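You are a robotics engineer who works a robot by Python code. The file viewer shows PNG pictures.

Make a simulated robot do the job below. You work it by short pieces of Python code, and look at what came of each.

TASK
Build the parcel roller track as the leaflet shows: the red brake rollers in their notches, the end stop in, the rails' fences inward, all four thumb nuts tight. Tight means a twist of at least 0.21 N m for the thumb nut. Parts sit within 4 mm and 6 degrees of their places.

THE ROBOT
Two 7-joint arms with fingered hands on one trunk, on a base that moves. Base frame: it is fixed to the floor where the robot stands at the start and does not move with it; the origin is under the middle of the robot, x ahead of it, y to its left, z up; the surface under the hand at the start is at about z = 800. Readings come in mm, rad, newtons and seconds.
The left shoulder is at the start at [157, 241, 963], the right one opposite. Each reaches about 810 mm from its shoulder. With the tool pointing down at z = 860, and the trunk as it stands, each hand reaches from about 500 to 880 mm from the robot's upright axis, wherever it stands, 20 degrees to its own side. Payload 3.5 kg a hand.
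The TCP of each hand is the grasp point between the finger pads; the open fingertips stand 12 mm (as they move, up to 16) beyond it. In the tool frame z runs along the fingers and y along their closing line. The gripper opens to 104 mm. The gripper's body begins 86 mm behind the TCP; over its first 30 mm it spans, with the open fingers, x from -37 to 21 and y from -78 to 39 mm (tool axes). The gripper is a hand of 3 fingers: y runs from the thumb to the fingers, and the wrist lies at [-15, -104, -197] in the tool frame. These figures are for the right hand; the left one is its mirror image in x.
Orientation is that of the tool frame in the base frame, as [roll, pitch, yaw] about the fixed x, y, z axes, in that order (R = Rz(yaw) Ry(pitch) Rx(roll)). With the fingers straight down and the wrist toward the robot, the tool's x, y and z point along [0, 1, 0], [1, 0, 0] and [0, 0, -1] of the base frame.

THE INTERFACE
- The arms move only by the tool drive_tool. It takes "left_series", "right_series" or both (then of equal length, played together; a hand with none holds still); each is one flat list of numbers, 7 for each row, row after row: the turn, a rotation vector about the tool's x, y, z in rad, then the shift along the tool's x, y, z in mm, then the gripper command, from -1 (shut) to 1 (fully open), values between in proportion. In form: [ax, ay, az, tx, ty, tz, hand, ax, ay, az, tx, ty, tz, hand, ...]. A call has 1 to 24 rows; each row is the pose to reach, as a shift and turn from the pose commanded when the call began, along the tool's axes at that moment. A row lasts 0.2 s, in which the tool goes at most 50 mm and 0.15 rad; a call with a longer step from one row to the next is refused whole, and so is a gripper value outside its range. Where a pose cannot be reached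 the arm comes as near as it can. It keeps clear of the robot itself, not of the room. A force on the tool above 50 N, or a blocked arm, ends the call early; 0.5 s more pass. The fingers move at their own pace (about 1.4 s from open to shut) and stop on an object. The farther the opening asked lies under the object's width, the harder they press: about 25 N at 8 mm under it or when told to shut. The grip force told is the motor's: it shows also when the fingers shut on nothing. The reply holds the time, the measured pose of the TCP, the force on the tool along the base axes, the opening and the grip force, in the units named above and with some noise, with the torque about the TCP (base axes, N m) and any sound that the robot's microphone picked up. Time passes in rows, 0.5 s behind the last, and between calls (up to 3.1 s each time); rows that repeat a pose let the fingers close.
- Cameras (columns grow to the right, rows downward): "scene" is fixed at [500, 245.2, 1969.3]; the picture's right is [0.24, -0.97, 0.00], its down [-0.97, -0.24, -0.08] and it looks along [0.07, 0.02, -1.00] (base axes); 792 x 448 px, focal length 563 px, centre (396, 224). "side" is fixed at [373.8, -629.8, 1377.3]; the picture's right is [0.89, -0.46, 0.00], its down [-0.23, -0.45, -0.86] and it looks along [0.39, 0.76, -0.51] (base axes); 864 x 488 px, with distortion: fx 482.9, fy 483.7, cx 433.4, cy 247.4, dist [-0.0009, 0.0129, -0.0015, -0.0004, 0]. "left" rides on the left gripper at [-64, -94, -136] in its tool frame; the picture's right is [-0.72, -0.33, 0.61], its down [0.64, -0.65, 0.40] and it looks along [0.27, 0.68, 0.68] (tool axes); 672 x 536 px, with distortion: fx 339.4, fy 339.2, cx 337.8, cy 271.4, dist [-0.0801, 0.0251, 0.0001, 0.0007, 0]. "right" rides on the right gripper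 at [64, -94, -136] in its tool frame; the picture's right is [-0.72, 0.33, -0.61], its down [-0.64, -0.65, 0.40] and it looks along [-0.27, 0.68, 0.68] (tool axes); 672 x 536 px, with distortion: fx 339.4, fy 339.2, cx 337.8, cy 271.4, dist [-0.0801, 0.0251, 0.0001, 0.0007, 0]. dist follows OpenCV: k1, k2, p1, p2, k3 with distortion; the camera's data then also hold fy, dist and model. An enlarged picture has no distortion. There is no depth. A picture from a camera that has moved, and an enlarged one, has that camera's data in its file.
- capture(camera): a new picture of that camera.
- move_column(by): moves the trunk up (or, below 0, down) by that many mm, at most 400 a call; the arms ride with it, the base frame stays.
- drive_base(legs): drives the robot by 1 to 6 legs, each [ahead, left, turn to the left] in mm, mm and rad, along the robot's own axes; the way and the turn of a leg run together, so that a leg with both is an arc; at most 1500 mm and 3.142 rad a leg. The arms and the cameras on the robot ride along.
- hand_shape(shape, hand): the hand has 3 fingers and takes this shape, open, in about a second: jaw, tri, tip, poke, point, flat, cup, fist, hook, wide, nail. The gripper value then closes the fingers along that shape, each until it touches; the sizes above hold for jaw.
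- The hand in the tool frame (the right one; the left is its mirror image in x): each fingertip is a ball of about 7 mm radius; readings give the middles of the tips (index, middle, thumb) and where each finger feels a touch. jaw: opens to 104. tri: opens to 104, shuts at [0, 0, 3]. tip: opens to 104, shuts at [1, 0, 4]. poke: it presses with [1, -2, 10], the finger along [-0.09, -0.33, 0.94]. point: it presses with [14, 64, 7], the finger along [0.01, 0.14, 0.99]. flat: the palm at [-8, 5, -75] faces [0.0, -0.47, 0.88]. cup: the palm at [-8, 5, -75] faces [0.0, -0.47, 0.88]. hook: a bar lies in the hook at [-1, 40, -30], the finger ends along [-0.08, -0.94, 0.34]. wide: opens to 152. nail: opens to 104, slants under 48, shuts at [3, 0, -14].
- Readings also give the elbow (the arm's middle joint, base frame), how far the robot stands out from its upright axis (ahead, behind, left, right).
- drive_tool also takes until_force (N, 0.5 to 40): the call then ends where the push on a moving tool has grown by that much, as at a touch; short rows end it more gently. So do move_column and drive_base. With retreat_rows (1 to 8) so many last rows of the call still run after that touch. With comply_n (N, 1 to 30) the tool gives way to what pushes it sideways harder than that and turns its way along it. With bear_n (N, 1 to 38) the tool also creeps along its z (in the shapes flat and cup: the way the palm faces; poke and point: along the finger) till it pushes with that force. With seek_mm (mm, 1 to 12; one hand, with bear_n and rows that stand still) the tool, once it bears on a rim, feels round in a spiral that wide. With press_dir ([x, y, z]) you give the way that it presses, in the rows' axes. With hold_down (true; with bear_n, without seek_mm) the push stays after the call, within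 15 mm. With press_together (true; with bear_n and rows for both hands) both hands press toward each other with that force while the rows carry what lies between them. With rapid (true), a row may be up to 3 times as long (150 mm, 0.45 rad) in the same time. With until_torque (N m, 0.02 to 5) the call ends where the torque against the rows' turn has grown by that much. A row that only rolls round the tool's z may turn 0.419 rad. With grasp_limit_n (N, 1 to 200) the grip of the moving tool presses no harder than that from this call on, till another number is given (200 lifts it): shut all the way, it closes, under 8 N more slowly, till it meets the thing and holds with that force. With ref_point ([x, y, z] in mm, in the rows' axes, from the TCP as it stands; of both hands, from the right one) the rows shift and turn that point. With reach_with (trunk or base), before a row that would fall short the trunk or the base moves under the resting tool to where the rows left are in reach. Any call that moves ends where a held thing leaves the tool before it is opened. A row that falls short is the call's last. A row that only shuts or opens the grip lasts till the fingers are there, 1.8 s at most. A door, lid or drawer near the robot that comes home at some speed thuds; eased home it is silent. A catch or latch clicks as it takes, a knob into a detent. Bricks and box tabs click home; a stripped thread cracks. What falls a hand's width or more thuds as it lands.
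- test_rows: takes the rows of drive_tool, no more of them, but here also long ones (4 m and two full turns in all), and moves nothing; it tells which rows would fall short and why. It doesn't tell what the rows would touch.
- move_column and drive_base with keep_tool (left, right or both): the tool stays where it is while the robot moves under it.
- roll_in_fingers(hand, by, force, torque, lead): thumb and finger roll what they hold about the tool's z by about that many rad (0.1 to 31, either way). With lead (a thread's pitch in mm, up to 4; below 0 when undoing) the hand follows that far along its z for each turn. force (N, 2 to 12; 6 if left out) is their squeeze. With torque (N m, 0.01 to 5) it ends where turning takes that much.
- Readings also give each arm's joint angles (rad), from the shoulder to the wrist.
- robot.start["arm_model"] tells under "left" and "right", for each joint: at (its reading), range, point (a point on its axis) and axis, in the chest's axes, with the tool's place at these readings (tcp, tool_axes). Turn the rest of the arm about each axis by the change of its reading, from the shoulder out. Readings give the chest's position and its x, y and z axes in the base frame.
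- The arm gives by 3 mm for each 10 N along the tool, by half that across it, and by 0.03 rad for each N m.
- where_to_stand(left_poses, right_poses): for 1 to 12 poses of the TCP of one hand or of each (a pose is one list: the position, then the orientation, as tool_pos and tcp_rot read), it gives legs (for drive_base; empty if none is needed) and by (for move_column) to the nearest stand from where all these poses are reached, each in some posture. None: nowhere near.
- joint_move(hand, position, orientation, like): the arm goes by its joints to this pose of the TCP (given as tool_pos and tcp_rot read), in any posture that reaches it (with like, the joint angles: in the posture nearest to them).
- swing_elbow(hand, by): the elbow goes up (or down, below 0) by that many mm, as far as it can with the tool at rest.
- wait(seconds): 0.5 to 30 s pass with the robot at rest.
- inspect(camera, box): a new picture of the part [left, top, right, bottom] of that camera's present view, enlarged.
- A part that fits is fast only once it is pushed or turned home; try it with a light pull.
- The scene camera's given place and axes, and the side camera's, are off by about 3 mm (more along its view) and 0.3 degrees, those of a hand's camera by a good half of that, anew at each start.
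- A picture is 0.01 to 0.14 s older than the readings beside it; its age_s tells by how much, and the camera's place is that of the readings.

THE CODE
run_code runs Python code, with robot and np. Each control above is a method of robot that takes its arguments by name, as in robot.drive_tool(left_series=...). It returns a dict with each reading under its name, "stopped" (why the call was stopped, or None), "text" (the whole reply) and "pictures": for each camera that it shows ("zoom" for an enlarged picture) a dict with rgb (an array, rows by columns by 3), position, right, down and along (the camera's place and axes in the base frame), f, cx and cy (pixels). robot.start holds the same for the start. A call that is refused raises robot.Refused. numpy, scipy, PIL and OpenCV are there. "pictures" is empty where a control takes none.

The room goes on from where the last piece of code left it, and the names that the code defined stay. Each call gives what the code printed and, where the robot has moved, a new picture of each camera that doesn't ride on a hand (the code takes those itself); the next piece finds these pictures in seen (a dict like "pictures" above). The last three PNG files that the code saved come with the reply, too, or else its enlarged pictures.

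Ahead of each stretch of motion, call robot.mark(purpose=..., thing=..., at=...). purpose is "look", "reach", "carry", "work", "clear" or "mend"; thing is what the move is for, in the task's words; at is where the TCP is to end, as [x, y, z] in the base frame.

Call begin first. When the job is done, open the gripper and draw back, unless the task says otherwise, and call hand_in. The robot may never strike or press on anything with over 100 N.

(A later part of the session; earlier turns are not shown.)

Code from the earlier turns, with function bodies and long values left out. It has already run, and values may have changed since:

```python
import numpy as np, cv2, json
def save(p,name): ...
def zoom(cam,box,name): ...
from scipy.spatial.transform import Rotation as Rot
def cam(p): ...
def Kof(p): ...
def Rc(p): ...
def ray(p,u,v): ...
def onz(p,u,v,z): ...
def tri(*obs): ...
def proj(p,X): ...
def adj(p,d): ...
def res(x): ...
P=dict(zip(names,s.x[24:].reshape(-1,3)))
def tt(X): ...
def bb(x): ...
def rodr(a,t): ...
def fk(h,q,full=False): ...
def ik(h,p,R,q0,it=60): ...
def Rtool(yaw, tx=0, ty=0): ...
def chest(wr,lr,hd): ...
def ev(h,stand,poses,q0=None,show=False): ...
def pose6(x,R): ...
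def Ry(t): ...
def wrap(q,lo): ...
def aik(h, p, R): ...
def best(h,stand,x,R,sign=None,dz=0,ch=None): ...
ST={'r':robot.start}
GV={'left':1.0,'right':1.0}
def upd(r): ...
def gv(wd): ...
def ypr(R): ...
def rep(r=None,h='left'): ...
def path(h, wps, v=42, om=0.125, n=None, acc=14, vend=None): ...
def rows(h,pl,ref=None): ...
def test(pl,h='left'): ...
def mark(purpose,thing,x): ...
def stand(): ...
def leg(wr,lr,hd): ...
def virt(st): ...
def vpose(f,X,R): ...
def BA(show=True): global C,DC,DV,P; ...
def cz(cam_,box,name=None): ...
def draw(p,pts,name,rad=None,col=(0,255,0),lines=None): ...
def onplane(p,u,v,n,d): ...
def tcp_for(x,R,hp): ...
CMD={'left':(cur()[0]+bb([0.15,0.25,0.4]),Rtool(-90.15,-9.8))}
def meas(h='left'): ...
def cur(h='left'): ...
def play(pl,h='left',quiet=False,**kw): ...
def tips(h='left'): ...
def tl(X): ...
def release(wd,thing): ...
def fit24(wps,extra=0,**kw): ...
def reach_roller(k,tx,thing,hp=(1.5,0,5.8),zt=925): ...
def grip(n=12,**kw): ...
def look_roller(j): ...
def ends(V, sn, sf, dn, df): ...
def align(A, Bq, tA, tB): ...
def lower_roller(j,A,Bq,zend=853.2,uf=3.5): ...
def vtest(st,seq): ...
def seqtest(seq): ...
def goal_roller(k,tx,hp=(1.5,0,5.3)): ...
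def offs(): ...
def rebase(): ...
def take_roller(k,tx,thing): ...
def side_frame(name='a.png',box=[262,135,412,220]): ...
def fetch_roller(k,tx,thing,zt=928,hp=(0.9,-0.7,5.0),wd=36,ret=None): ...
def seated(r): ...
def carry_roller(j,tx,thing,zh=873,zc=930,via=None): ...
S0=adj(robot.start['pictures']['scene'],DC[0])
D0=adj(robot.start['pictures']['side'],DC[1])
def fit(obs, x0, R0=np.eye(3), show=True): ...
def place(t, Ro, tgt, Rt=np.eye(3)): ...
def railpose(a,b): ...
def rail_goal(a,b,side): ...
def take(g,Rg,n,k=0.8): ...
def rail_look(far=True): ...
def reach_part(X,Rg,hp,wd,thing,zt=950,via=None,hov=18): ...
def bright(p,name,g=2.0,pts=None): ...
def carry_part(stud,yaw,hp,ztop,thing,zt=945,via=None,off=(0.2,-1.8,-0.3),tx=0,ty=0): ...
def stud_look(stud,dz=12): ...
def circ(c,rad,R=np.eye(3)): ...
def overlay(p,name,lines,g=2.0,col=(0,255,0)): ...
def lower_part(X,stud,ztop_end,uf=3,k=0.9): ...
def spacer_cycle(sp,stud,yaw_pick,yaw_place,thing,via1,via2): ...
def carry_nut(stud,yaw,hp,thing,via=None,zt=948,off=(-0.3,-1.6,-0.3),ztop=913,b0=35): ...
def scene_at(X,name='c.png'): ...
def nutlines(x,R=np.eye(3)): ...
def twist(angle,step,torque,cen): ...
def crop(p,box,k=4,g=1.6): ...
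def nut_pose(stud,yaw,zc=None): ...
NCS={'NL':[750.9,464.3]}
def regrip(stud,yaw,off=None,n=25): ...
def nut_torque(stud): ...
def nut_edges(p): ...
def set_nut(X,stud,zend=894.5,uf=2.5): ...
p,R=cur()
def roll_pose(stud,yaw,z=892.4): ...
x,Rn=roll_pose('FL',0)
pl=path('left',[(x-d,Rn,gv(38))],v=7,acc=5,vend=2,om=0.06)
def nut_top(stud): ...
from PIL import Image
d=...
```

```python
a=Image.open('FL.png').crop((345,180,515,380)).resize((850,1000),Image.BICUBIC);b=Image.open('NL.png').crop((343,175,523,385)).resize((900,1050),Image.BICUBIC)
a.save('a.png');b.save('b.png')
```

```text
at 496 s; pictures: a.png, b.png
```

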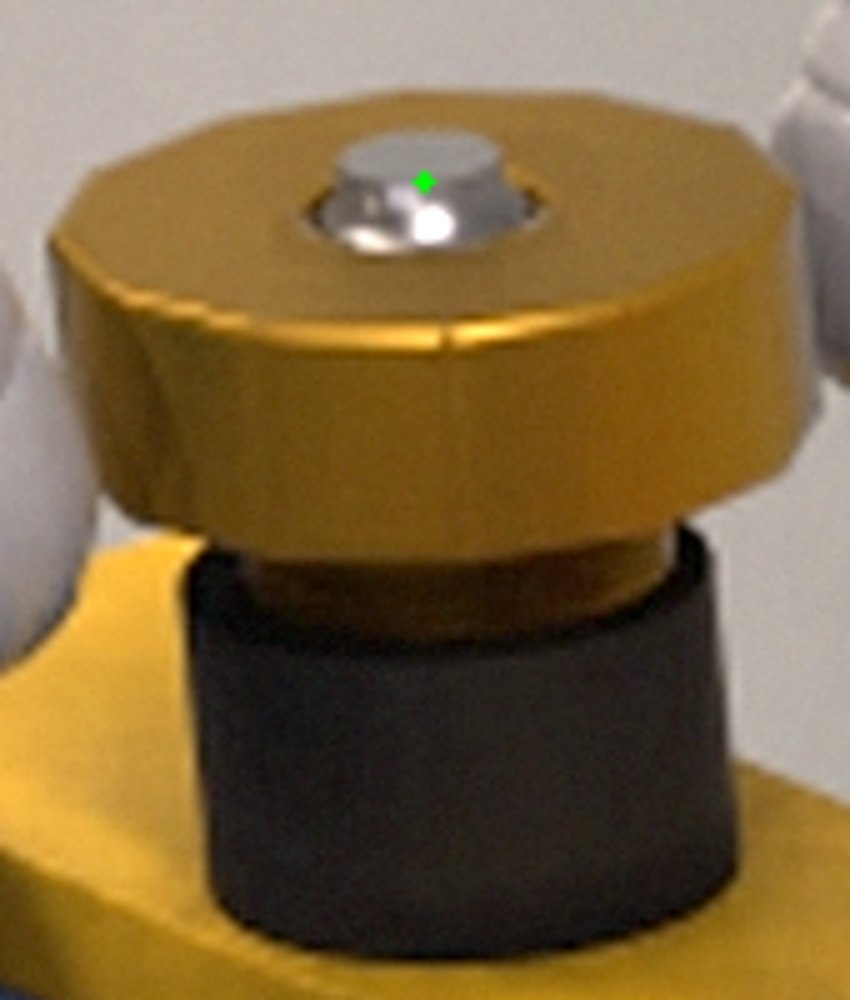

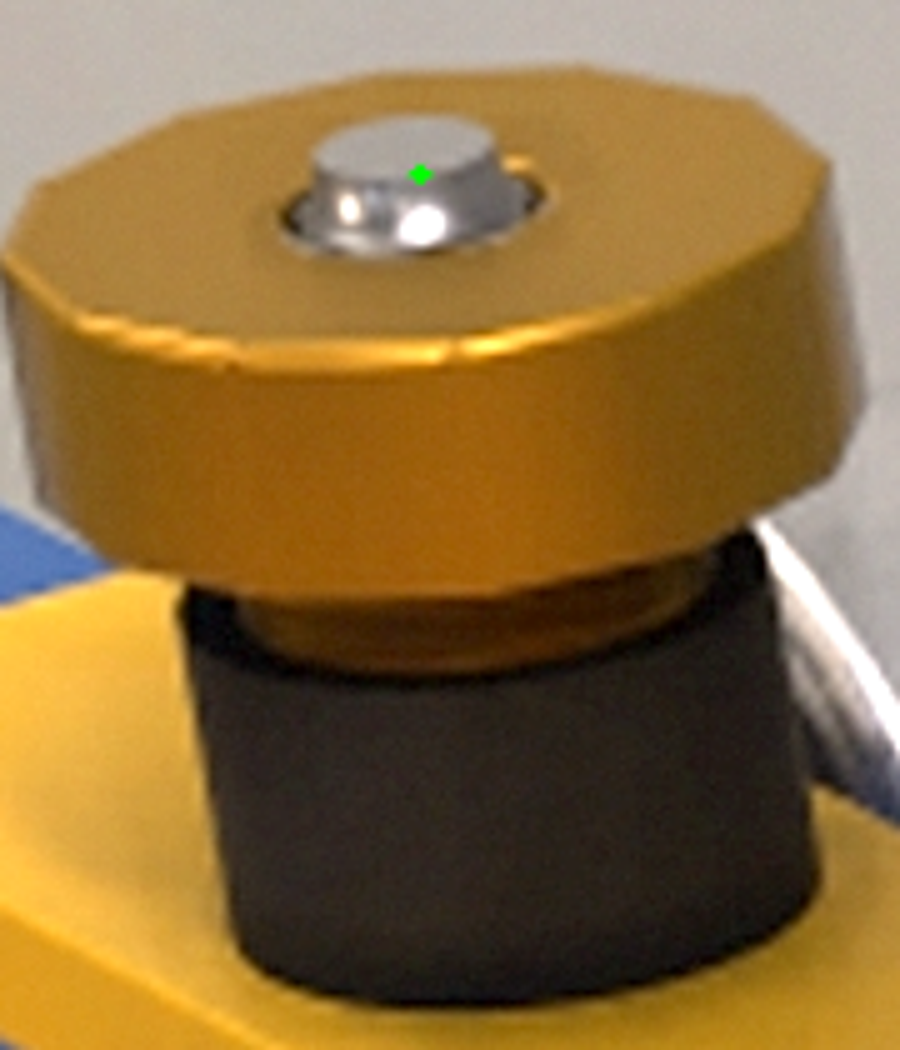

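```python
rebase();GV['left']=gv(33)
R=Rtool(42);hp3=np.array([0.2,0.3,-0.6]);g=tcp_for([*NCS['FL'],890.8],R,hp3)
pl=path('left',[(g+[0,0,4],R,gv(42))],v=30,om=0.14,acc=14,vend=7)
tw=[(bb(g),Rtool(y),0) for y in (42,20,0,-15,-22)]
print(robot.test_rows(left_series=rows('left',pl+tw))['text'].split('\nleft fingertips')[0])
mark('reach','far-left thumb nut',g)
r=play(pl)
r=upd(robot.hand_shape(shape='tri',hand='left'));GV['left']=1.0;rep(r)
print(offs()[0])
```

```text
every row is in reach
t 498.6 left pos [943.07 462.99 893.6 ] yaw/tilt [42.17 -0.32 -0.4 ] F [-0.16  0.16  1.4 ] M [ 0.02 -0.03 -0.01] w 40.8 gf 0.2 stop None
   q [1.861, 1.41, -0.955, 1.169, 0.833, -1.597, 0.808] elbow [602.35 427.41 970.  ] tips [[-0.1, 28.2, 3.9], [9.8, -4.8, -46.5], [0.3, -28.1, 2.8]]
   ["left joints allow a turn about the tool's z of: [1.222, -0.873]"]
   meas-cmd [ 0.16 -1.47 -0.6 ] [-0.08 -0.51  0.17]
t 499.5 left pos [943.14 463.18 893.7 ] yaw/tilt [42.   -0.38 -0.4 ] F [-0.35  0.53 -0.1 ] M [0.05 0.02 0.01] w 96.1 gf 0.2 stop None
   q [1.861, 1.41, -0.955, 1.168, 0.833, -1.597, 0.808] elbow [602.35 427.41 970.  ] tips [[-8.2, 55.1, 4.1], [8.8, 55.5, 4.3], [-0.5, -59.0, 2.4]]
[ 0.22 -1.27 -0.5 ]
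at 500 s; pictures: scene, side
```

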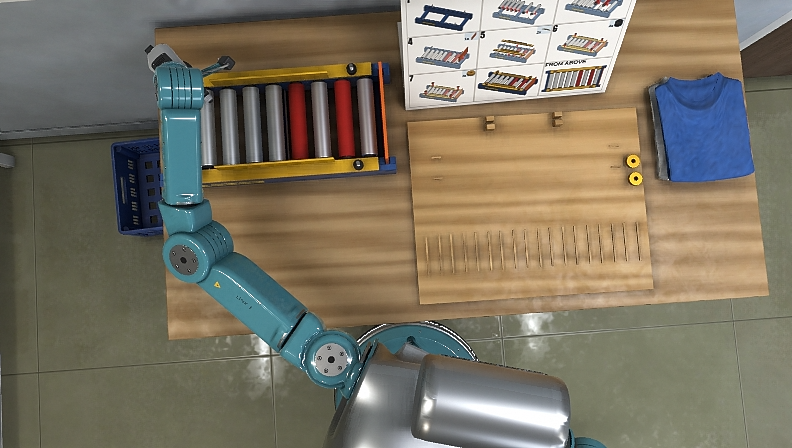

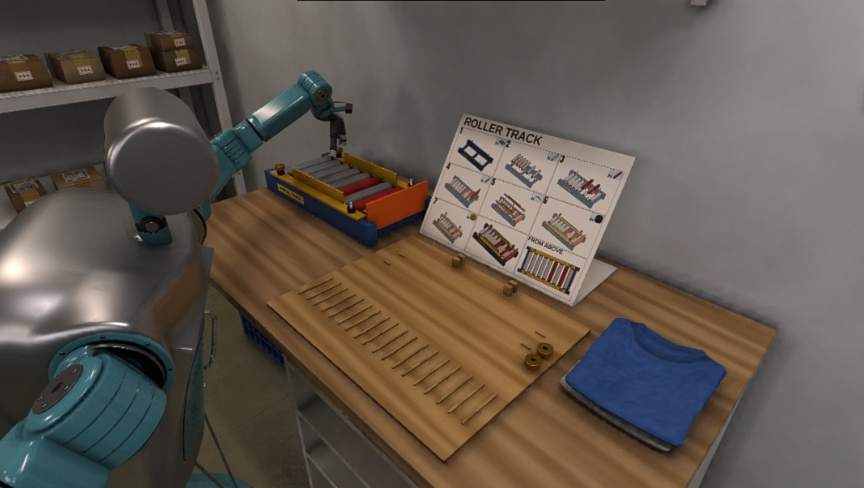

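```python
d,dR=offs();g2=g-d
pl=path('left',[(g2,R,gv(40))],v=10,acc=6,vend=2);pl+=[(pl[-1][0],pl[-1][1],-1.0)]
r=play(pl,grasp_limit_n=200)
nut_torque('FL')
d_,l_=stud_look('FL',dz=0)
```

```text
t 506.6 left pos [944.21 465.56 890.6 ] yaw/tilt [42.   -0.38 -0.4 ] F [0.81 0.89 0.4 ] M [-0.01 -0.02  0.  ] w 21.3 gf 17.3 stop None
   q [1.848, 1.415, -0.956, 1.169, 0.84, -1.587, 0.812] elbow [599.71 428.04 971.7 ] tips [[-8.7, 15.9, 3.9], [9.3, 15.0, 4.1], [0.0, -20.3, 2.9]]
   ['left_touch: [[-6.2, 12.4, 3.5], [6.5, 11.4, 3.8], [-0.3, -13.5, 2.2]]', "left joints allow a turn about the tool's z of: [1.222, -0.873]"]
   meas-cmd [ 1.53 -0.17 -0.1 ] [-0.05 -0.55 -0.  ]
torque about stud 0.0 tcp off [1.21 0.76]
stud px [444.85 239.48] [310.75 254.39]
at 507 s; pictures: scene, side, a.png, b.png
```

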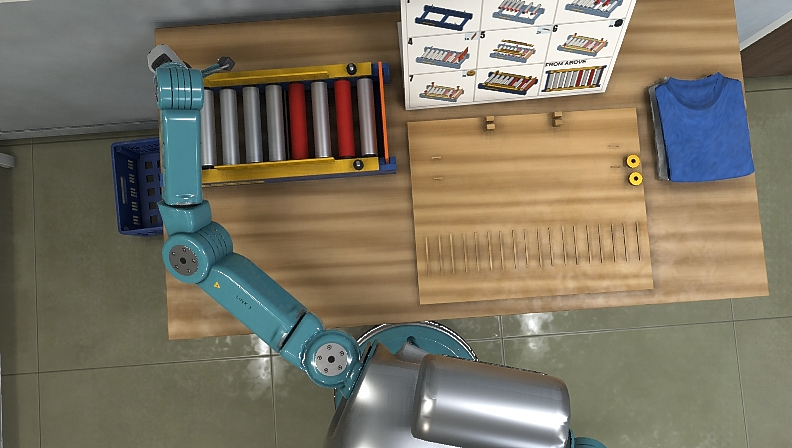

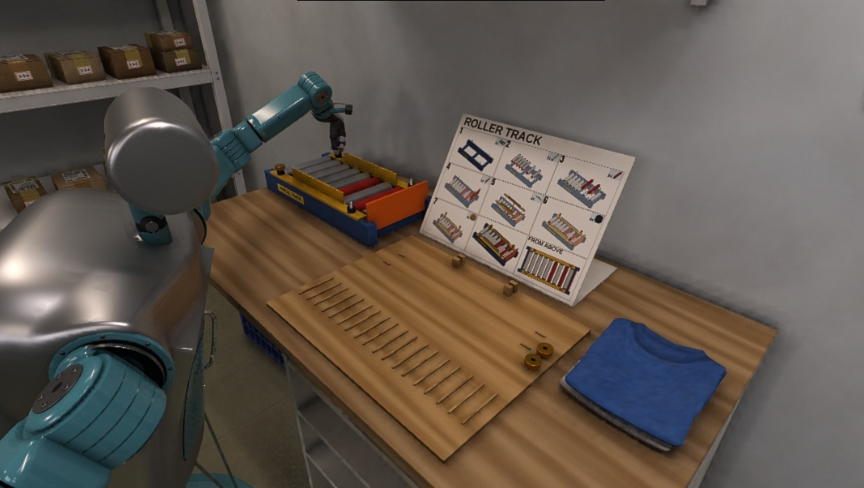

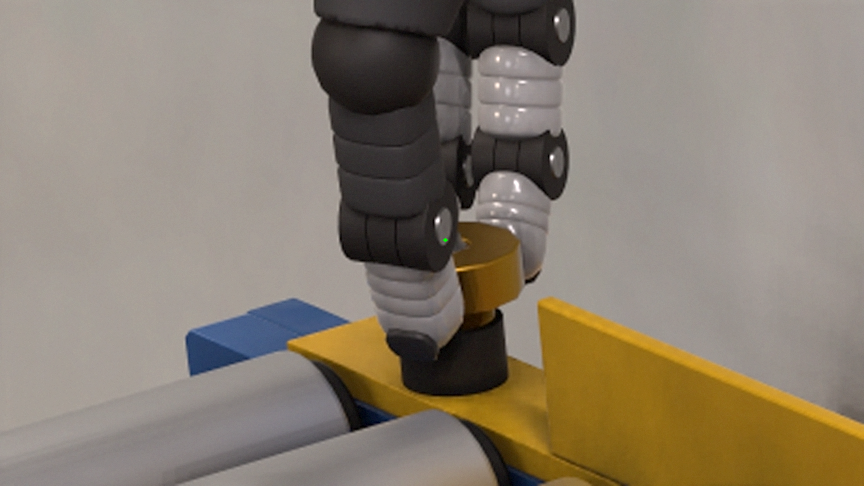

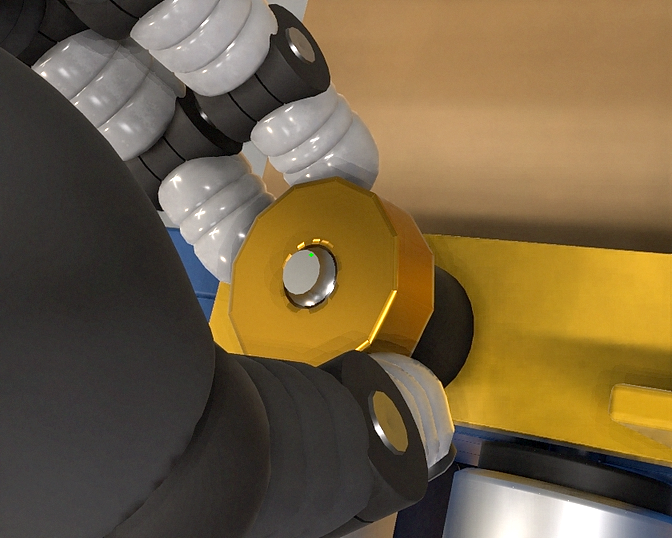

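```python
mark('work','far-left thumb nut',g2)
r=twist(1.08,0.06,0.28,cur()[0].copy())
nut_torque('FL')
```

```text
t 510.6 left pos [943.96 465.43 890.3 ] yaw/tilt [-19.54  -0.61   0.11] F [2.49 0.88 0.2 ] M [-0.   -0.01  0.08] w 17.3 gf 24.7 stop None
   q [1.908, 1.375, -0.801, 0.744, 1.36, -1.464, -0.55] elbow [603.44 423.28 977.4 ] tips [[-9.3, 14.4, 4.2], [9.9, 14.3, 3.7], [-0.5, -17.5, 2.1]]
   ['left_touch: [[-9.4, 11.7, 3.7], [7.9, 10.5, 4.2], [-0.5, -13.1, 2.2]]', "left joints allow a turn about the tool's z of: [0.175, -1.92]"]
   meas-cmd [ 1.28 -0.29 -0.4 ] [-0.1  -0.61  0.34]
torque about stud 0.079 tcp off [0.96 0.63]
at 511 s; pictures: scene, side
```

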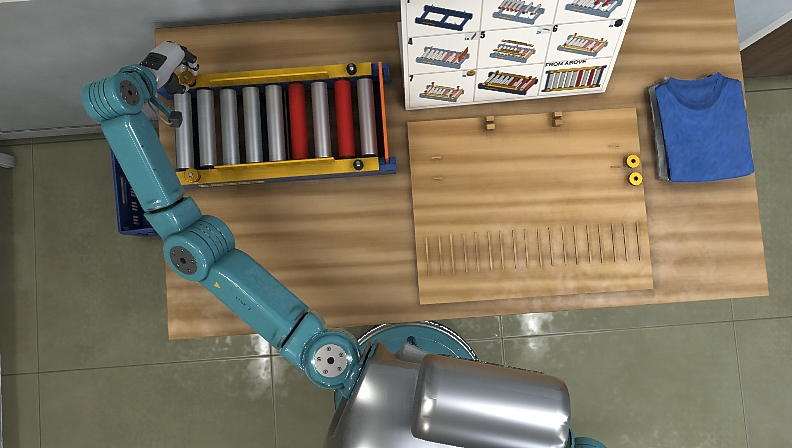

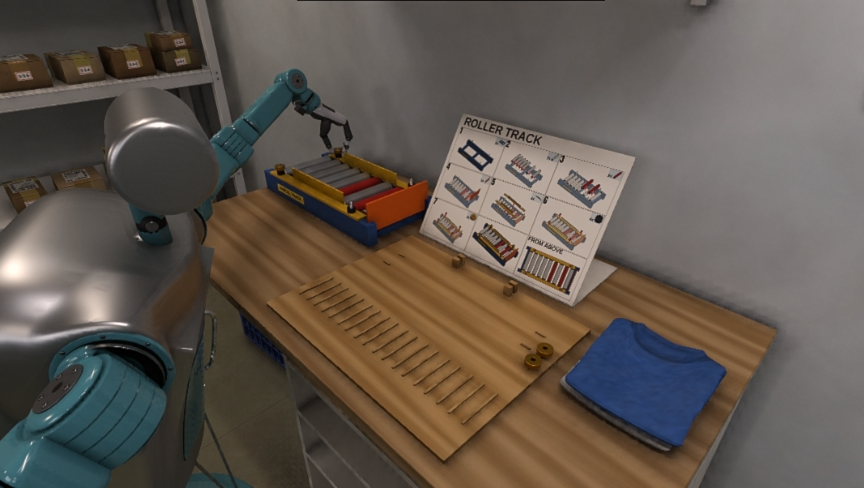

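```python
d_,l_=stud_look('FL',dz=0)
```

```text
stud px [444.85 239.48] [305.3 267.1]
at 511 s; pictures: a.png, b.png
```

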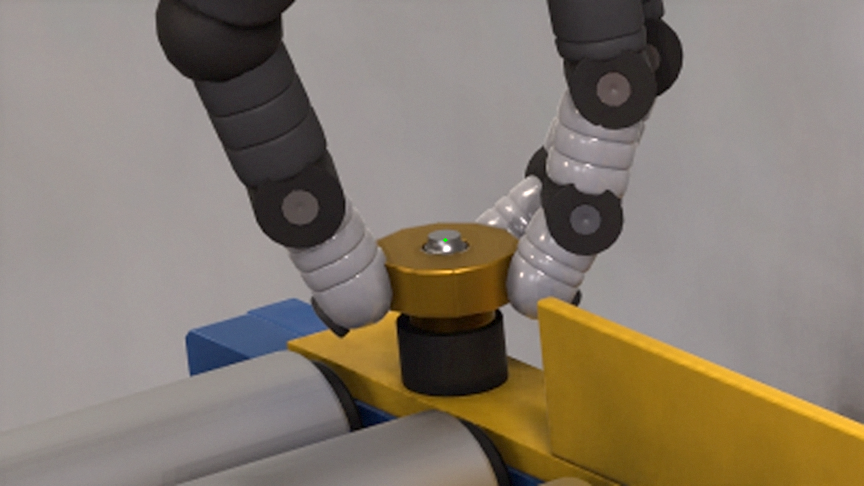

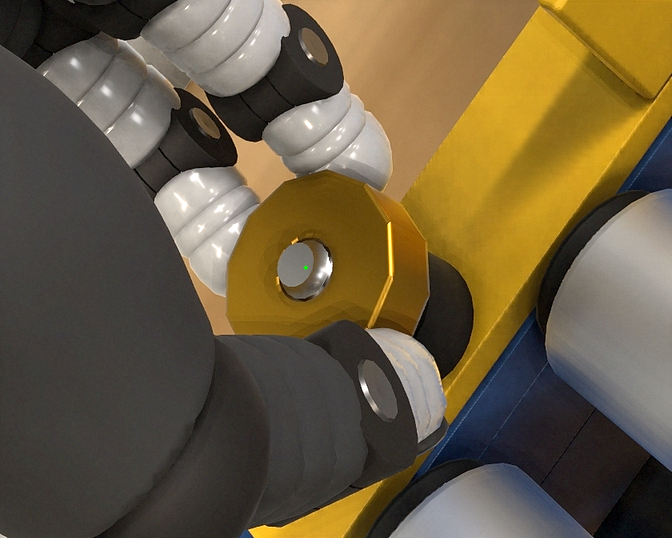

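```python
mark('work','far-left thumb nut',g2)
r=play([(cur()[0],cur()[1],gv(38))],quiet=True)
R=Rtool(36)
pl=path('left',[(g2+[-0.4,0,0],R)],v=30,om=0.14,acc=14,vend=7);pl+=[pl[-1],(pl[-1][0],pl[-1][1],-1.0)]
r=play(pl,grasp_limit_n=200);nut_torque('FL')
F=tt(r['left_ft_force'])
if np.linalg.norm(F)<6 and len(r.get('left_touch',[]))==3:
    r=twist(0.96,0.06,0.28,cur()[0].copy());nut_torque('FL')
```

```text
t 515.7 left pos [942.86 465.26 889.5 ] yaw/tilt [36.1  -0.44 -0.23] F [0.85 0.04 0.8 ] M [ 0.01 -0.01  0.06] w 22.0 gf 18.6 stop None
   q [1.78, 1.443, -0.901, 1.185, 0.895, -1.532, 0.721] elbow [592.54 435.49 974.2 ] tips [[-9.1, 17.0, 4.2], [8.5, 16.1, 2.6], [-1.3, -19.1, 2.8]]
   ['left_mean force: [0.53, 0.13, 0.11]', 'left_touch: [[-7.0, 12.2, 4.2], [6.0, 11.7, 3.5], [-0.3, -13.1, 2.8]]', 'right_mean force: [0.03, -0.08, -0.13]', "left joints allow a turn about the tool's z of: [1.047, -1.047]"]
   meas-cmd [ 0.57 -0.47 -1.2 ] [ 0.07 -0.49  0.09]
torque about stud 0.06 tcp off [-0.14  0.46]
t 520.9 left pos [943.12 467.38 889.3 ] yaw/tilt [-18.17  -0.55   0.34] F [ 2.47  2.15 -0.4 ] M [ 0.04 -0.04  0.25] w 17.9 gf 24.7 stop None
   q [1.85, 1.384, -0.759, 0.771, 1.347, -1.452, -0.517] elbow [605.33 426.56 978.5 ] tips [[-10.7, 15.9, 4.5], [9.1, 14.5, 3.8], [0.3, -17.2, 1.8]]
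   ['left_touch: [[-8.6, 12.1, 3.6], [7.4, 12.7, 4.5], [0.2, -13.4, 1.9]]', "left joints allow a turn about the tool's z of: [0.175, -1.92]"]
   meas-cmd [ 0.83  1.66 -1.4 ] [ 0.15 -0.63  0.84]
torque about stud 0.244 tcp off [0.12 2.58]
at 521 s; pictures: scene, side
```

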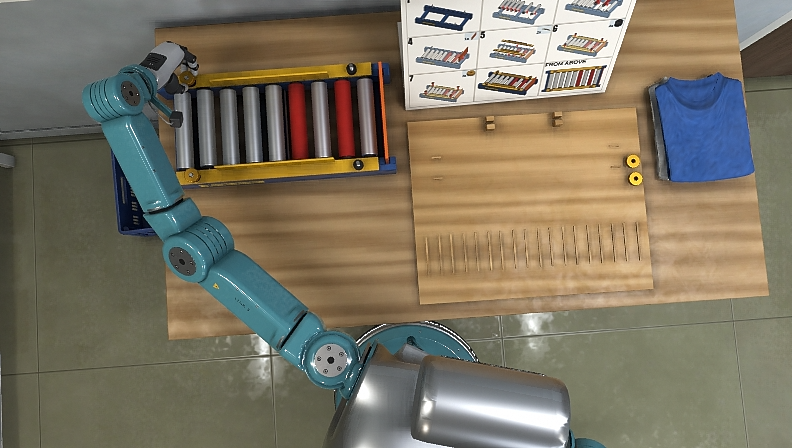

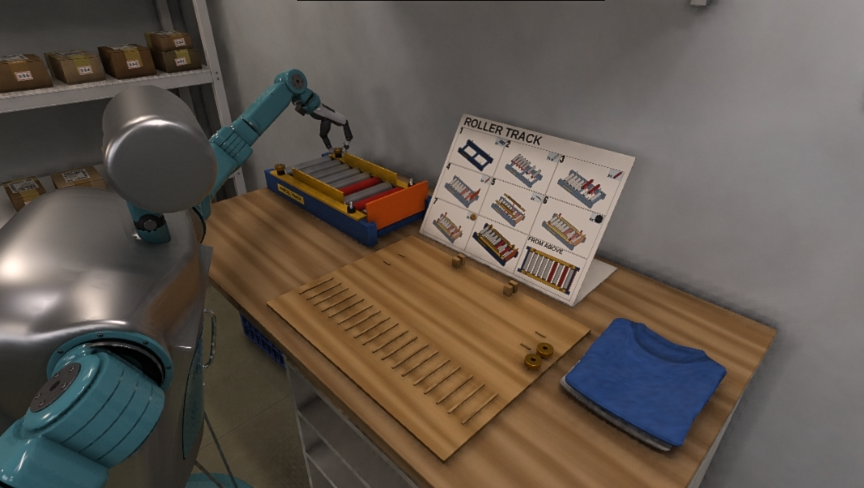

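```python
p,Rc=cur();pl=[(p,Rot.from_rotvec(Rc[:,2]*a).as_matrix()@Rc,-1.0) for a in (0.05,0.10,0.15)]
test(pl)
r=play(pl);nut_torque('FL')
d_,l_=stud_look('FL',dz=0)
```

```text
3 every row is in reach
left fingertips at the last pose, as now bent (base frame): [[770.0, 718.0, 886.0], [772.0, 737.0, 886.0], [739.0, 734.0, 888.0]]
t 522.0 left pos [943.34 467.1  889.2 ] yaw/tilt [-27.1   -0.32   0.06] F [2.69 2.81 0.6 ] M [-0.02 -0.08  0.28] w 17.8 gf 25.4 stop None
   q [2.014, 1.278, -0.749, 0.536, 1.267, -1.539, -0.787] elbow [625.41 404.37 991.  ] tips [[-10.0, 16.1, 3.4], [9.1, 14.5, 3.8], [-1.2, -16.9, 1.9]]
   ['left_touch: [[-8.9, 12.1, 3.8], [6.4, 12.0, 4.8], [-0.8, -13.3, 1.7]]', "left joints allow a turn about the tool's z of: [0.0, -2.094]"]
   meas-cmd [ 1.06  1.37 -1.5 ] [-0.1  -0.31  0.49]
torque about stud 0.275 tcp off [0.34 2.3 ]
Traceback (most recent call last):
  File "code119", line 4, in <module>
    d_,l_=stud_look('FL',dz=0)
          ~~~~~~~~~^^^^^^^^^^^
  File "code79", line 9, in stud_look
    X=P[stud]+[0,0,dz];u,v=proj(D0,X)[0];d=cz('side',[u-22,v-12,u+22,v+13]);l=cz('left',[290,265,430,405])
                           ~~~~^^^^^^
  File "code6", line 21, in proj
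    X=np.atleast_2d(np.array(X,float)); c=(X-np.array(p['position']))@Rc(p)
                                                                      ~~^^^
TypeError: 'numpy.ndarray' object is not callable
at 522 s; pictures: scene, side
```

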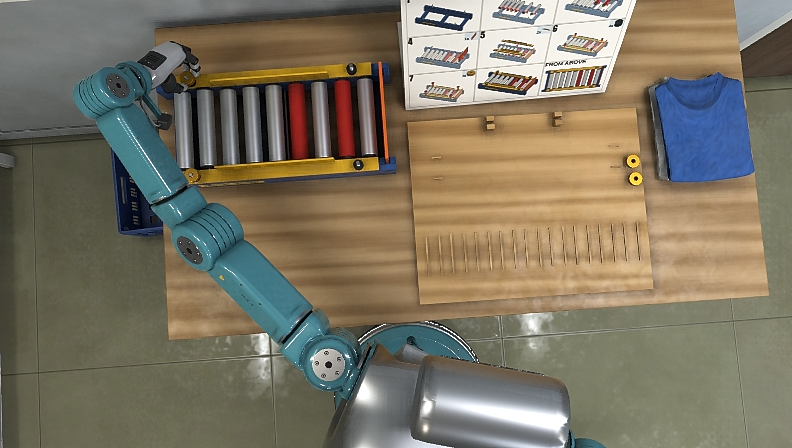

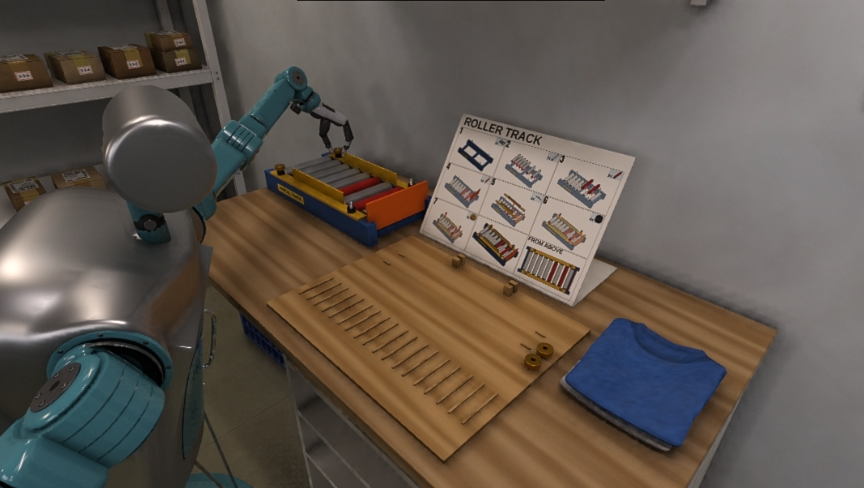

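```python
import linecache
src=''.join(linecache.getlines('code6'));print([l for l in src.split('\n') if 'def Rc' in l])
i=src.find('def Rc');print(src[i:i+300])
for k in range(3):
    r=upd(robot.wait(seconds=0.5));nut_torque('FL')
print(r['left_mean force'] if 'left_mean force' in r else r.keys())
```

```text
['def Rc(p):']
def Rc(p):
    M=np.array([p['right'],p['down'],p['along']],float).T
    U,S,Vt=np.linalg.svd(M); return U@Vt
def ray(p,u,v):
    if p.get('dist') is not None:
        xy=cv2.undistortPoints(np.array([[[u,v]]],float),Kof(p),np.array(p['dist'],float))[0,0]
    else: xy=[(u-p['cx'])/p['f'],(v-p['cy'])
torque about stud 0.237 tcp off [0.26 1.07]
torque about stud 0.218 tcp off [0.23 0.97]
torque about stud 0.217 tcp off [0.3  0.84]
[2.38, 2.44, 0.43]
at 524 s; pictures: scene, side
```

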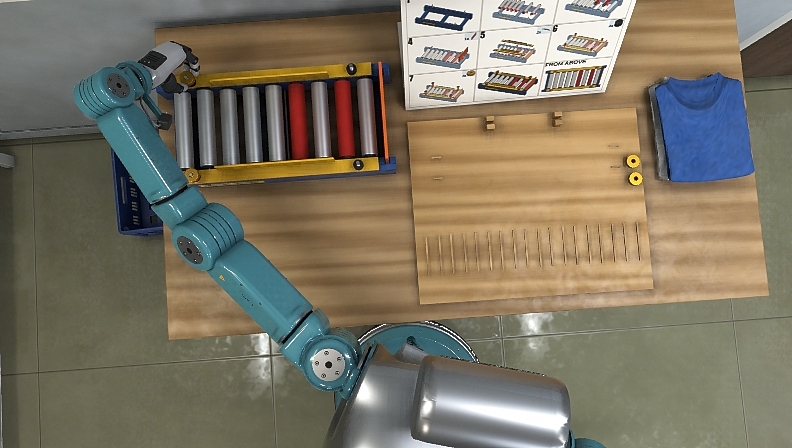

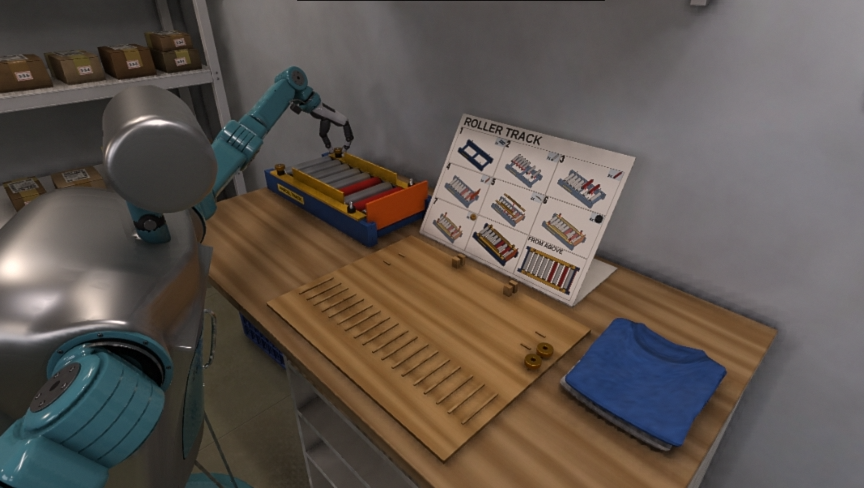

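```python
def Rc(p):
    M=np.array([p['right'],p['down'],p['along']],float).T
    U,S,Vt=np.linalg.svd(M); return U@Vt
mark('work','far-left thumb nut',g2)
r=play([(cur()[0],cur()[1],gv(38))],quiet=True)
R=Rtool(33)
pl=path('left',[(g2+[-0.4,0,0.8],R)],v=30,om=0.14,acc=14,vend=7);pl+=[pl[-1],(pl[-1][0],pl[-1][1],-1.0)]
r=play(pl,grasp_limit_n=200);nut_torque('FL');m0=tt(r['left_wrist_torque'])[2]
F=tt(r['left_ft_force'])
if np.linalg.norm(F)<6 and len(r.get('left_touch',[]))==3:
    r=twist(0.84,0.06,float(0.34-max(m0,0)),cur()[0].copy());nut_torque('FL')
    for k in range(2):
        r=upd(robot.wait(seconds=0.5));nut_torque('FL')
```

```text
t 528.8 left pos [943.16 463.9  890.9 ] yaw/tilt [33.29 -0.32 -0.11] F [ 0.39 -0.75 -0.4 ] M [-0.01 -0.01  0.03] w 19.4 gf 17.5 stop None
   q [1.691, 1.442, -0.785, 1.183, 0.899, -1.525, 0.66] elbow [592.87 437.17 971.4 ] tips [[-8.6, 17.2, 3.7], [9.7, 15.8, 3.4], [-1.0, -17.9, 3.0]]
   ['left_mean force: [0.18, 0.22, 0.15]', 'left_touch: [[-7.6, 12.8, 4.2], [7.9, 11.7, 2.7], [0.5, -13.2, 4.1]]', 'right_mean force: [-0.06, -0.04, 0.06]', "left joints allow a turn about the tool's z of: [1.047, -1.047]"]
   meas-cmd [ 0.87 -1.82 -0.6 ] [ 0.08 -0.33  0.29]
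torque about stud 0.03 tcp off [ 0.16 -0.9 ]
t 533.2 left pos [943.05 467.51 890.4 ] yaw/tilt [-4.93 -0.44  0.29] F [-0.45  0.25  0.1 ] M [ 0.04 -0.    0.31] w 16.5 gf 25.8 stop stopped in row 12 (left hand): the torque grew by the amount asked; the commanded pose is now the measured one
   q [1.686, 1.454, -0.695, 0.962, 1.283, -1.388, -0.175] elbow [586.81 436.59 973.1 ] tips [[-10.9, 16.9, 4.1], [8.9, 14.3, 3.2], [-1.3, -16.4, 2.8]]
   ['left_touch: [[-8.8, 12.3, 3.6], [6.5, 11.3, 3.3], [-2.0, -13.7, 2.3]]', "left joints allow a turn about the tool's z of: [0.349, -1.745]", 'stopped in row 12 (left hand): the torque grew by the amount asked; the commanded pose is now the measured one']
torque about stud 0.311 tcp off [0.05 2.71]
torque about stud 0.302 tcp off [0.08 2.8 ]
torque about stud 0.334 tcp off [0.15 2.68]
at 534 s; pictures: scene, side
```

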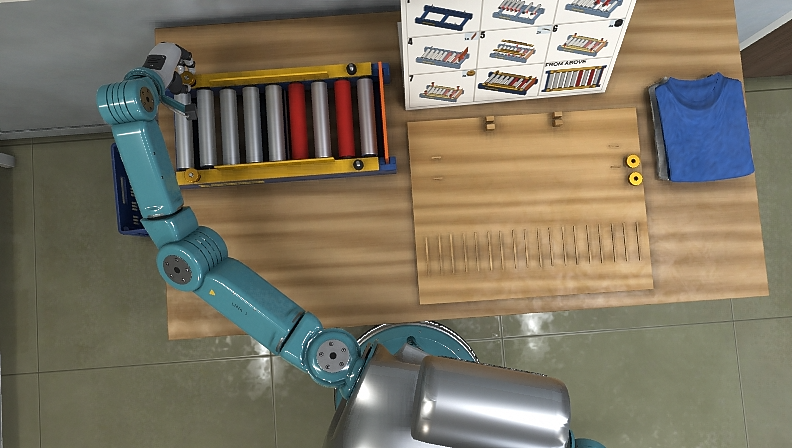

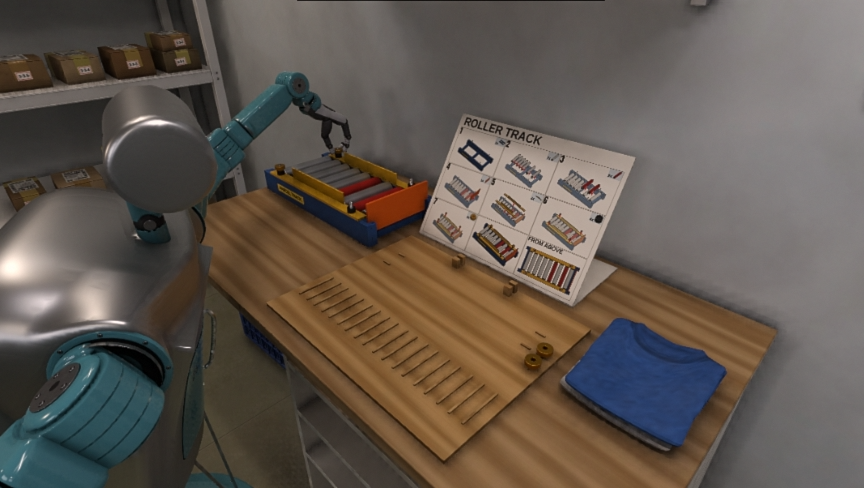

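```python
n3=tt(P['nut3']);n4=tt(P['nut4']);print(n3,n4)
seq=[([830,300,950],-10,0),([780,0,950],-40,0),([n3[0],n3[1]+25,915],-75,0),([n3[0],n3[1],821],-75,0),([n3[0],n3[1],950],-75,0),([810,90,950],-15,0),([943,142,950],-15,0),([943,142,891],-15,0),([943,142,891],20,0),([943,142,891],-45,0),([943,142,950],-30,0),([n4[0],n4[1],915],-75,0),([n4[0],n4[1],821],-75,0),([751,142,950],-25,0),([751,142,891],-25,0),([751,142,891],15,0),([751,142,891],-50,0)]
for st in [(142,71,-28.5),(142,20,-28.5),(142,-10,-28.5),(142,-40,-28.5),(142,-80,-28.5),(142,20,-35),(130,-40,-28.5),(130,-80,-28.5),(150,-10,-28.5)]:
    try: print(st,vtest(st,seq)[:420])
    except Exception as e: print(st,e)
```

```text
[ 726.38 -418.22  821.18] [ 690.11 -419.72  821.15]
(142, 71, -28.5) left hand would fall short: row 3, 4, 5, 6, 12, 13 (row 3: joint 2 at its end (1 is at the shoulder); short by 20.0 mm and 0.035 rad; another posture of the arm reaches the last pose; with reach_with the robot looks for a place from which the rows are in reach)
(142, 20, -28.5) left hand would fall short: row 5 (row 5: joint 2 at its end (1 is at the shoulder); short by 12.0 mm and 0.0 rad; another posture of the arm reaches the last pose; with reach_with the robot looks for a place from which the rows are in reach)
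(142, -10, -28.5) every row is in reach
(142, -40, -28.5) every row is in reach
(142, -80, -28.5) every row is in reach
(142, 20, -35) every row is in reach
(130, -40, -28.5) every row is in reach
(130, -80, -28.5) every row is in reach
(150, -10, -28.5) every row is in reach
at 534 s; pictures: scene, side
```

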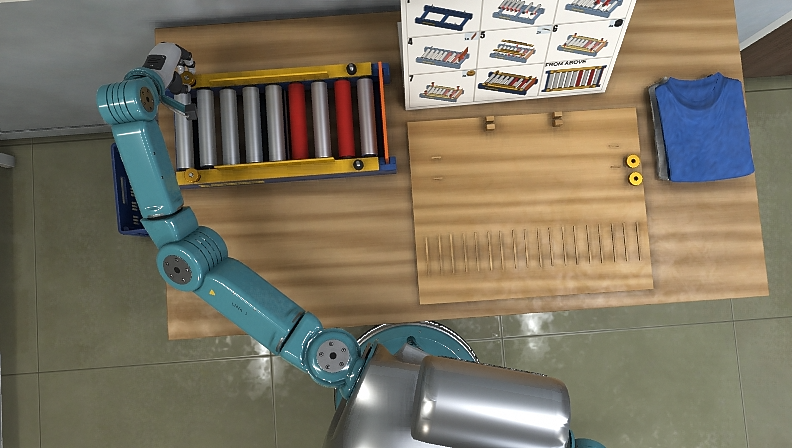

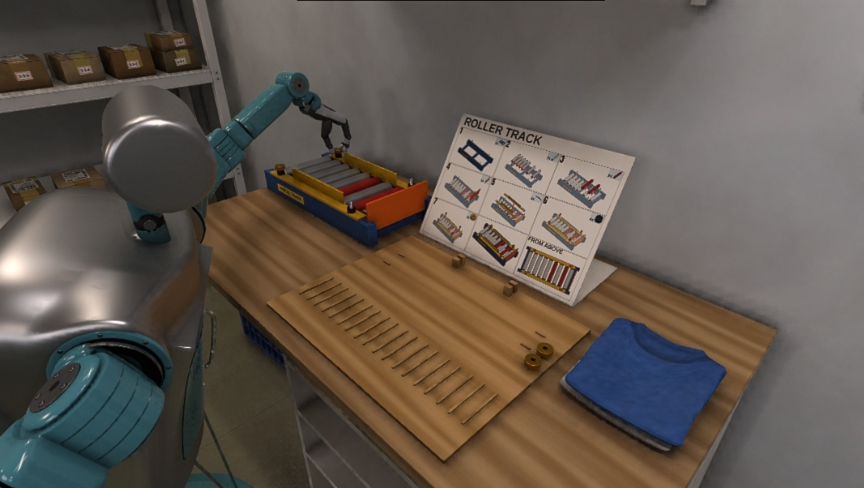

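```python
r=ST['r'];print('right',tt(r['right_tool_pos']),tt(r['right_elbow']),[ (k,v) for k,v in r.items() if 'stands' in k])
p,R=meas();CMD['left']=(p,R)
c=tt(p);mark('clear','far-left thumb nut',[900,410,955])
pl=[(p,R,gv(44))]
r=play(pl,quiet=True)
pl=path('left',[([943,465,955],None,None,25),([900,410,958],Rtool(-12),gv(70))],v=35,acc=10,vend=10)
r=play(pl)
```

```text
right [ 121.71 -601.05  930.1 ] [-101.51 -333.32  879.6 ] [('stands out', [560.0, 240.0, 770.0, 661.0])]
t 537.4 left pos [897.92 410.25 958.5 ] yaw/tilt [-12.61  -0.03  -0.23] F [ 0.12  0.38 -0.1 ] M [ 0.01 -0.03  0.01] w 68.2 gf 0.0 stop None
   q [1.778, 1.477, -0.611, 1.22, 1.297, -1.639, -0.087] elbow [580.15 443.35 981.6 ] tips [[-9.1, 42.1, 3.7], [8.5, 42.1, 3.9], [0.3, -43.3, 3.7]]
   ["left joints allow a turn about the tool's z of: [0.698, -1.222]"]
   meas-cmd [-2.08  0.25  0.5 ] [-0.23  0.02 -0.61]
at 537 s; pictures: scene, side
```

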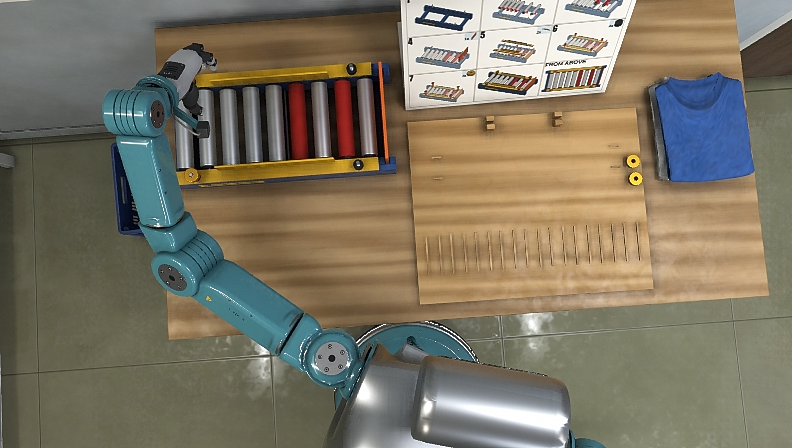

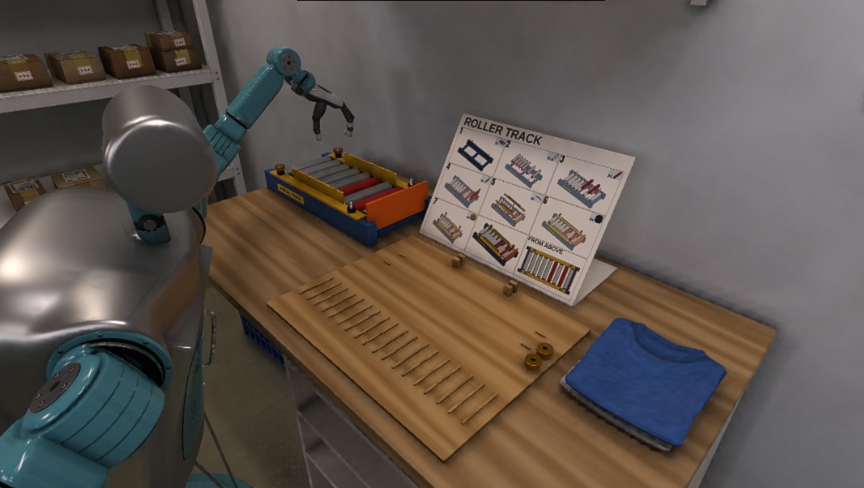

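```python
mark('reach','third thumb nut',n3)
lg=leg(142,-35,-28.5);lg[2]=0.0;print(lg)
r=upd(robot.drive_base(legs=[lg]));print(r['stopped'],stand())
r=upd(robot.hand_shape(shape='tip',hand='left'));GV['left']=1.0;rep(r);rebase();print(stand())
print(seqtest(seq))
for k in ['nut3','nut4']:
    u,v=proj(S0,P[k])[0];print(u,v)
X=(P['nut3']+P['nut4'])/2;u,v=proj(S0,X)[0];s=cz('scene',[u-35,v-20,u+35,v+20]);bright(s,'a.png',1.2,[P['nut3'],P['nut4']])
u,v=proj(D0,X)[0];d=cz('side',[u-45,v-25,u+45,v+25]);bright(d,'b.png',1.8,[P['nut3'],P['nut4']])
```

```text
[50.066664517679044, -92.98978498767832, 0.0]
None (np.float64(143.15540781755175), np.float64(-37.600255485707045), np.float64(-28.547715869165806))
t 539.7 left pos [896.78 303.19 959.1 ] yaw/tilt [-12.84   0.03   0.  ] F [ 0.06  0.51 -0.1 ] M [ 0.    0.   -0.02] w 103.6 gf 0.0 stop None
   q [1.778, 1.475, -0.611, 1.22, 1.295, -1.641, -0.089] elbow [578.79 339.19 980.3 ] tips [[-1.2, 58.1, 3.9], [9.0, -3.7, -46.3], [0.0, -59.4, 1.2]]
(np.float64(143.19321003874092), np.float64(-38.137443527339734), np.float64(-28.547715869165806))
every row is in reach
633.4700837995848 160.81776962985157
636.0321185166288 178.24461203351768
at 540 s; pictures: scene, side, a.png, b.png
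```

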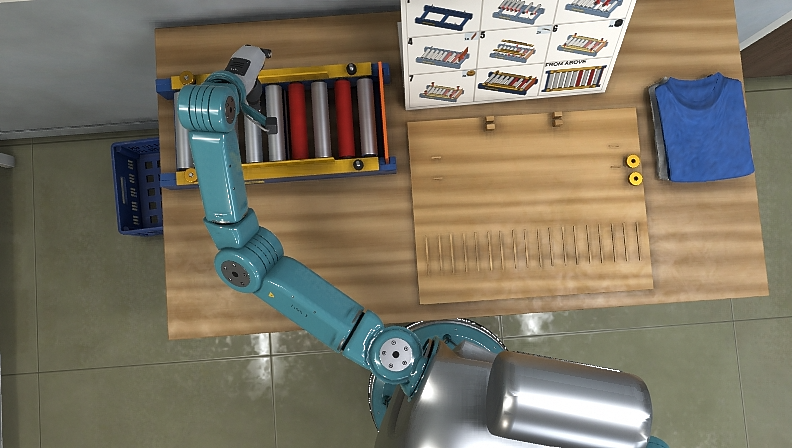

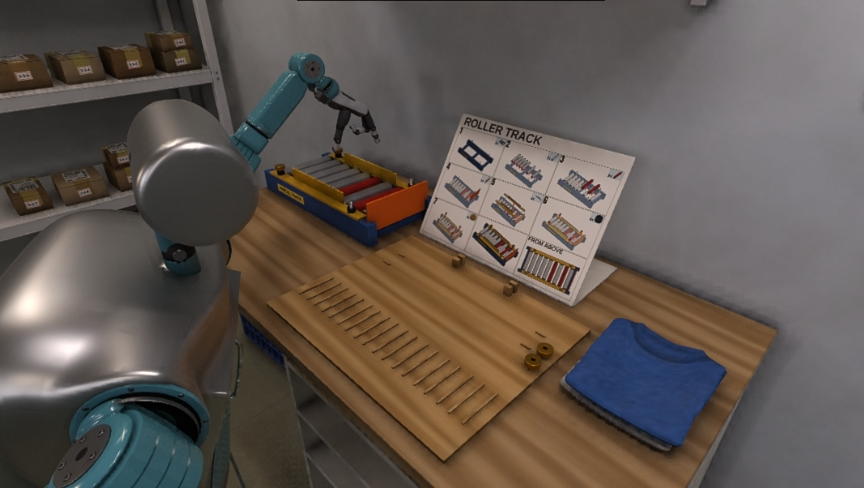

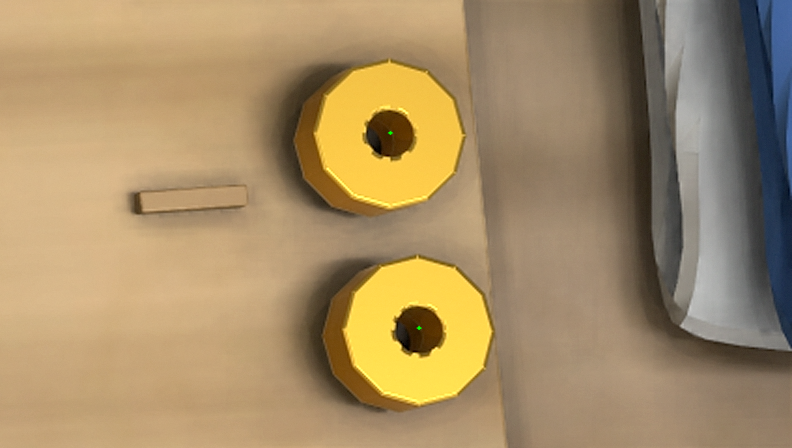

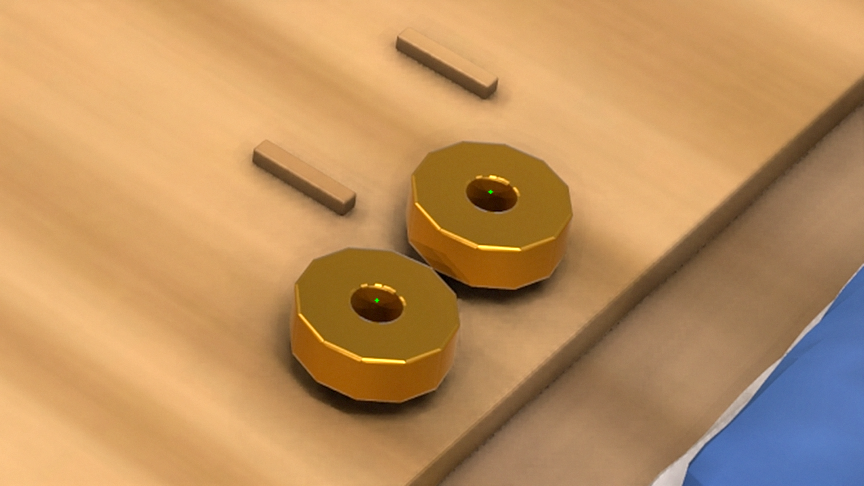

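```python
for uv in [(140,202),(246,196)]: print('rib',tt(onz(s,*uv,810)))
for uv in [(389,60),(465,134),(417,256),(494,330),(652,200),(680,325),(480,200)]: print(uv,tt(onz(s,*uv,821.2)))
for y in (-19,-35,-49,-79):
    print(y,seqtest([([800,100,955],-25,0),([n4[0],n4[1]+25,915],y,0),([n4[0],n4[1],821],y,0),([n4[0],n4[1],950],y,0),([n3[0],n3[1],950],y,0),([n3[0],n3[1],821],y,0)])[:260])
```

```text
rib [ 718.56 -375.7   810.  ]
rib [ 718.24 -395.35  810.  ]
(389, 60) [ 739.75 -419.44  821.2 ]
(465, 134) [ 725.07 -431.89  821.2 ]
(417, 256) [ 703.26 -420.78  821.2 ]
(494, 330) [ 688.64 -433.39  821.2 ]
(652, 200) [ 710.41 -464.74  821.2 ]
(680, 325) [ 687.06 -467.38  821.2 ]
(480, 200) [ 712.72 -433.35  821.2 ]
-19 every row is in reach
-35 every row is in reach
-49 every row is in reach
-79 every row is in reach
at 540 s; pictures: scene, side
```

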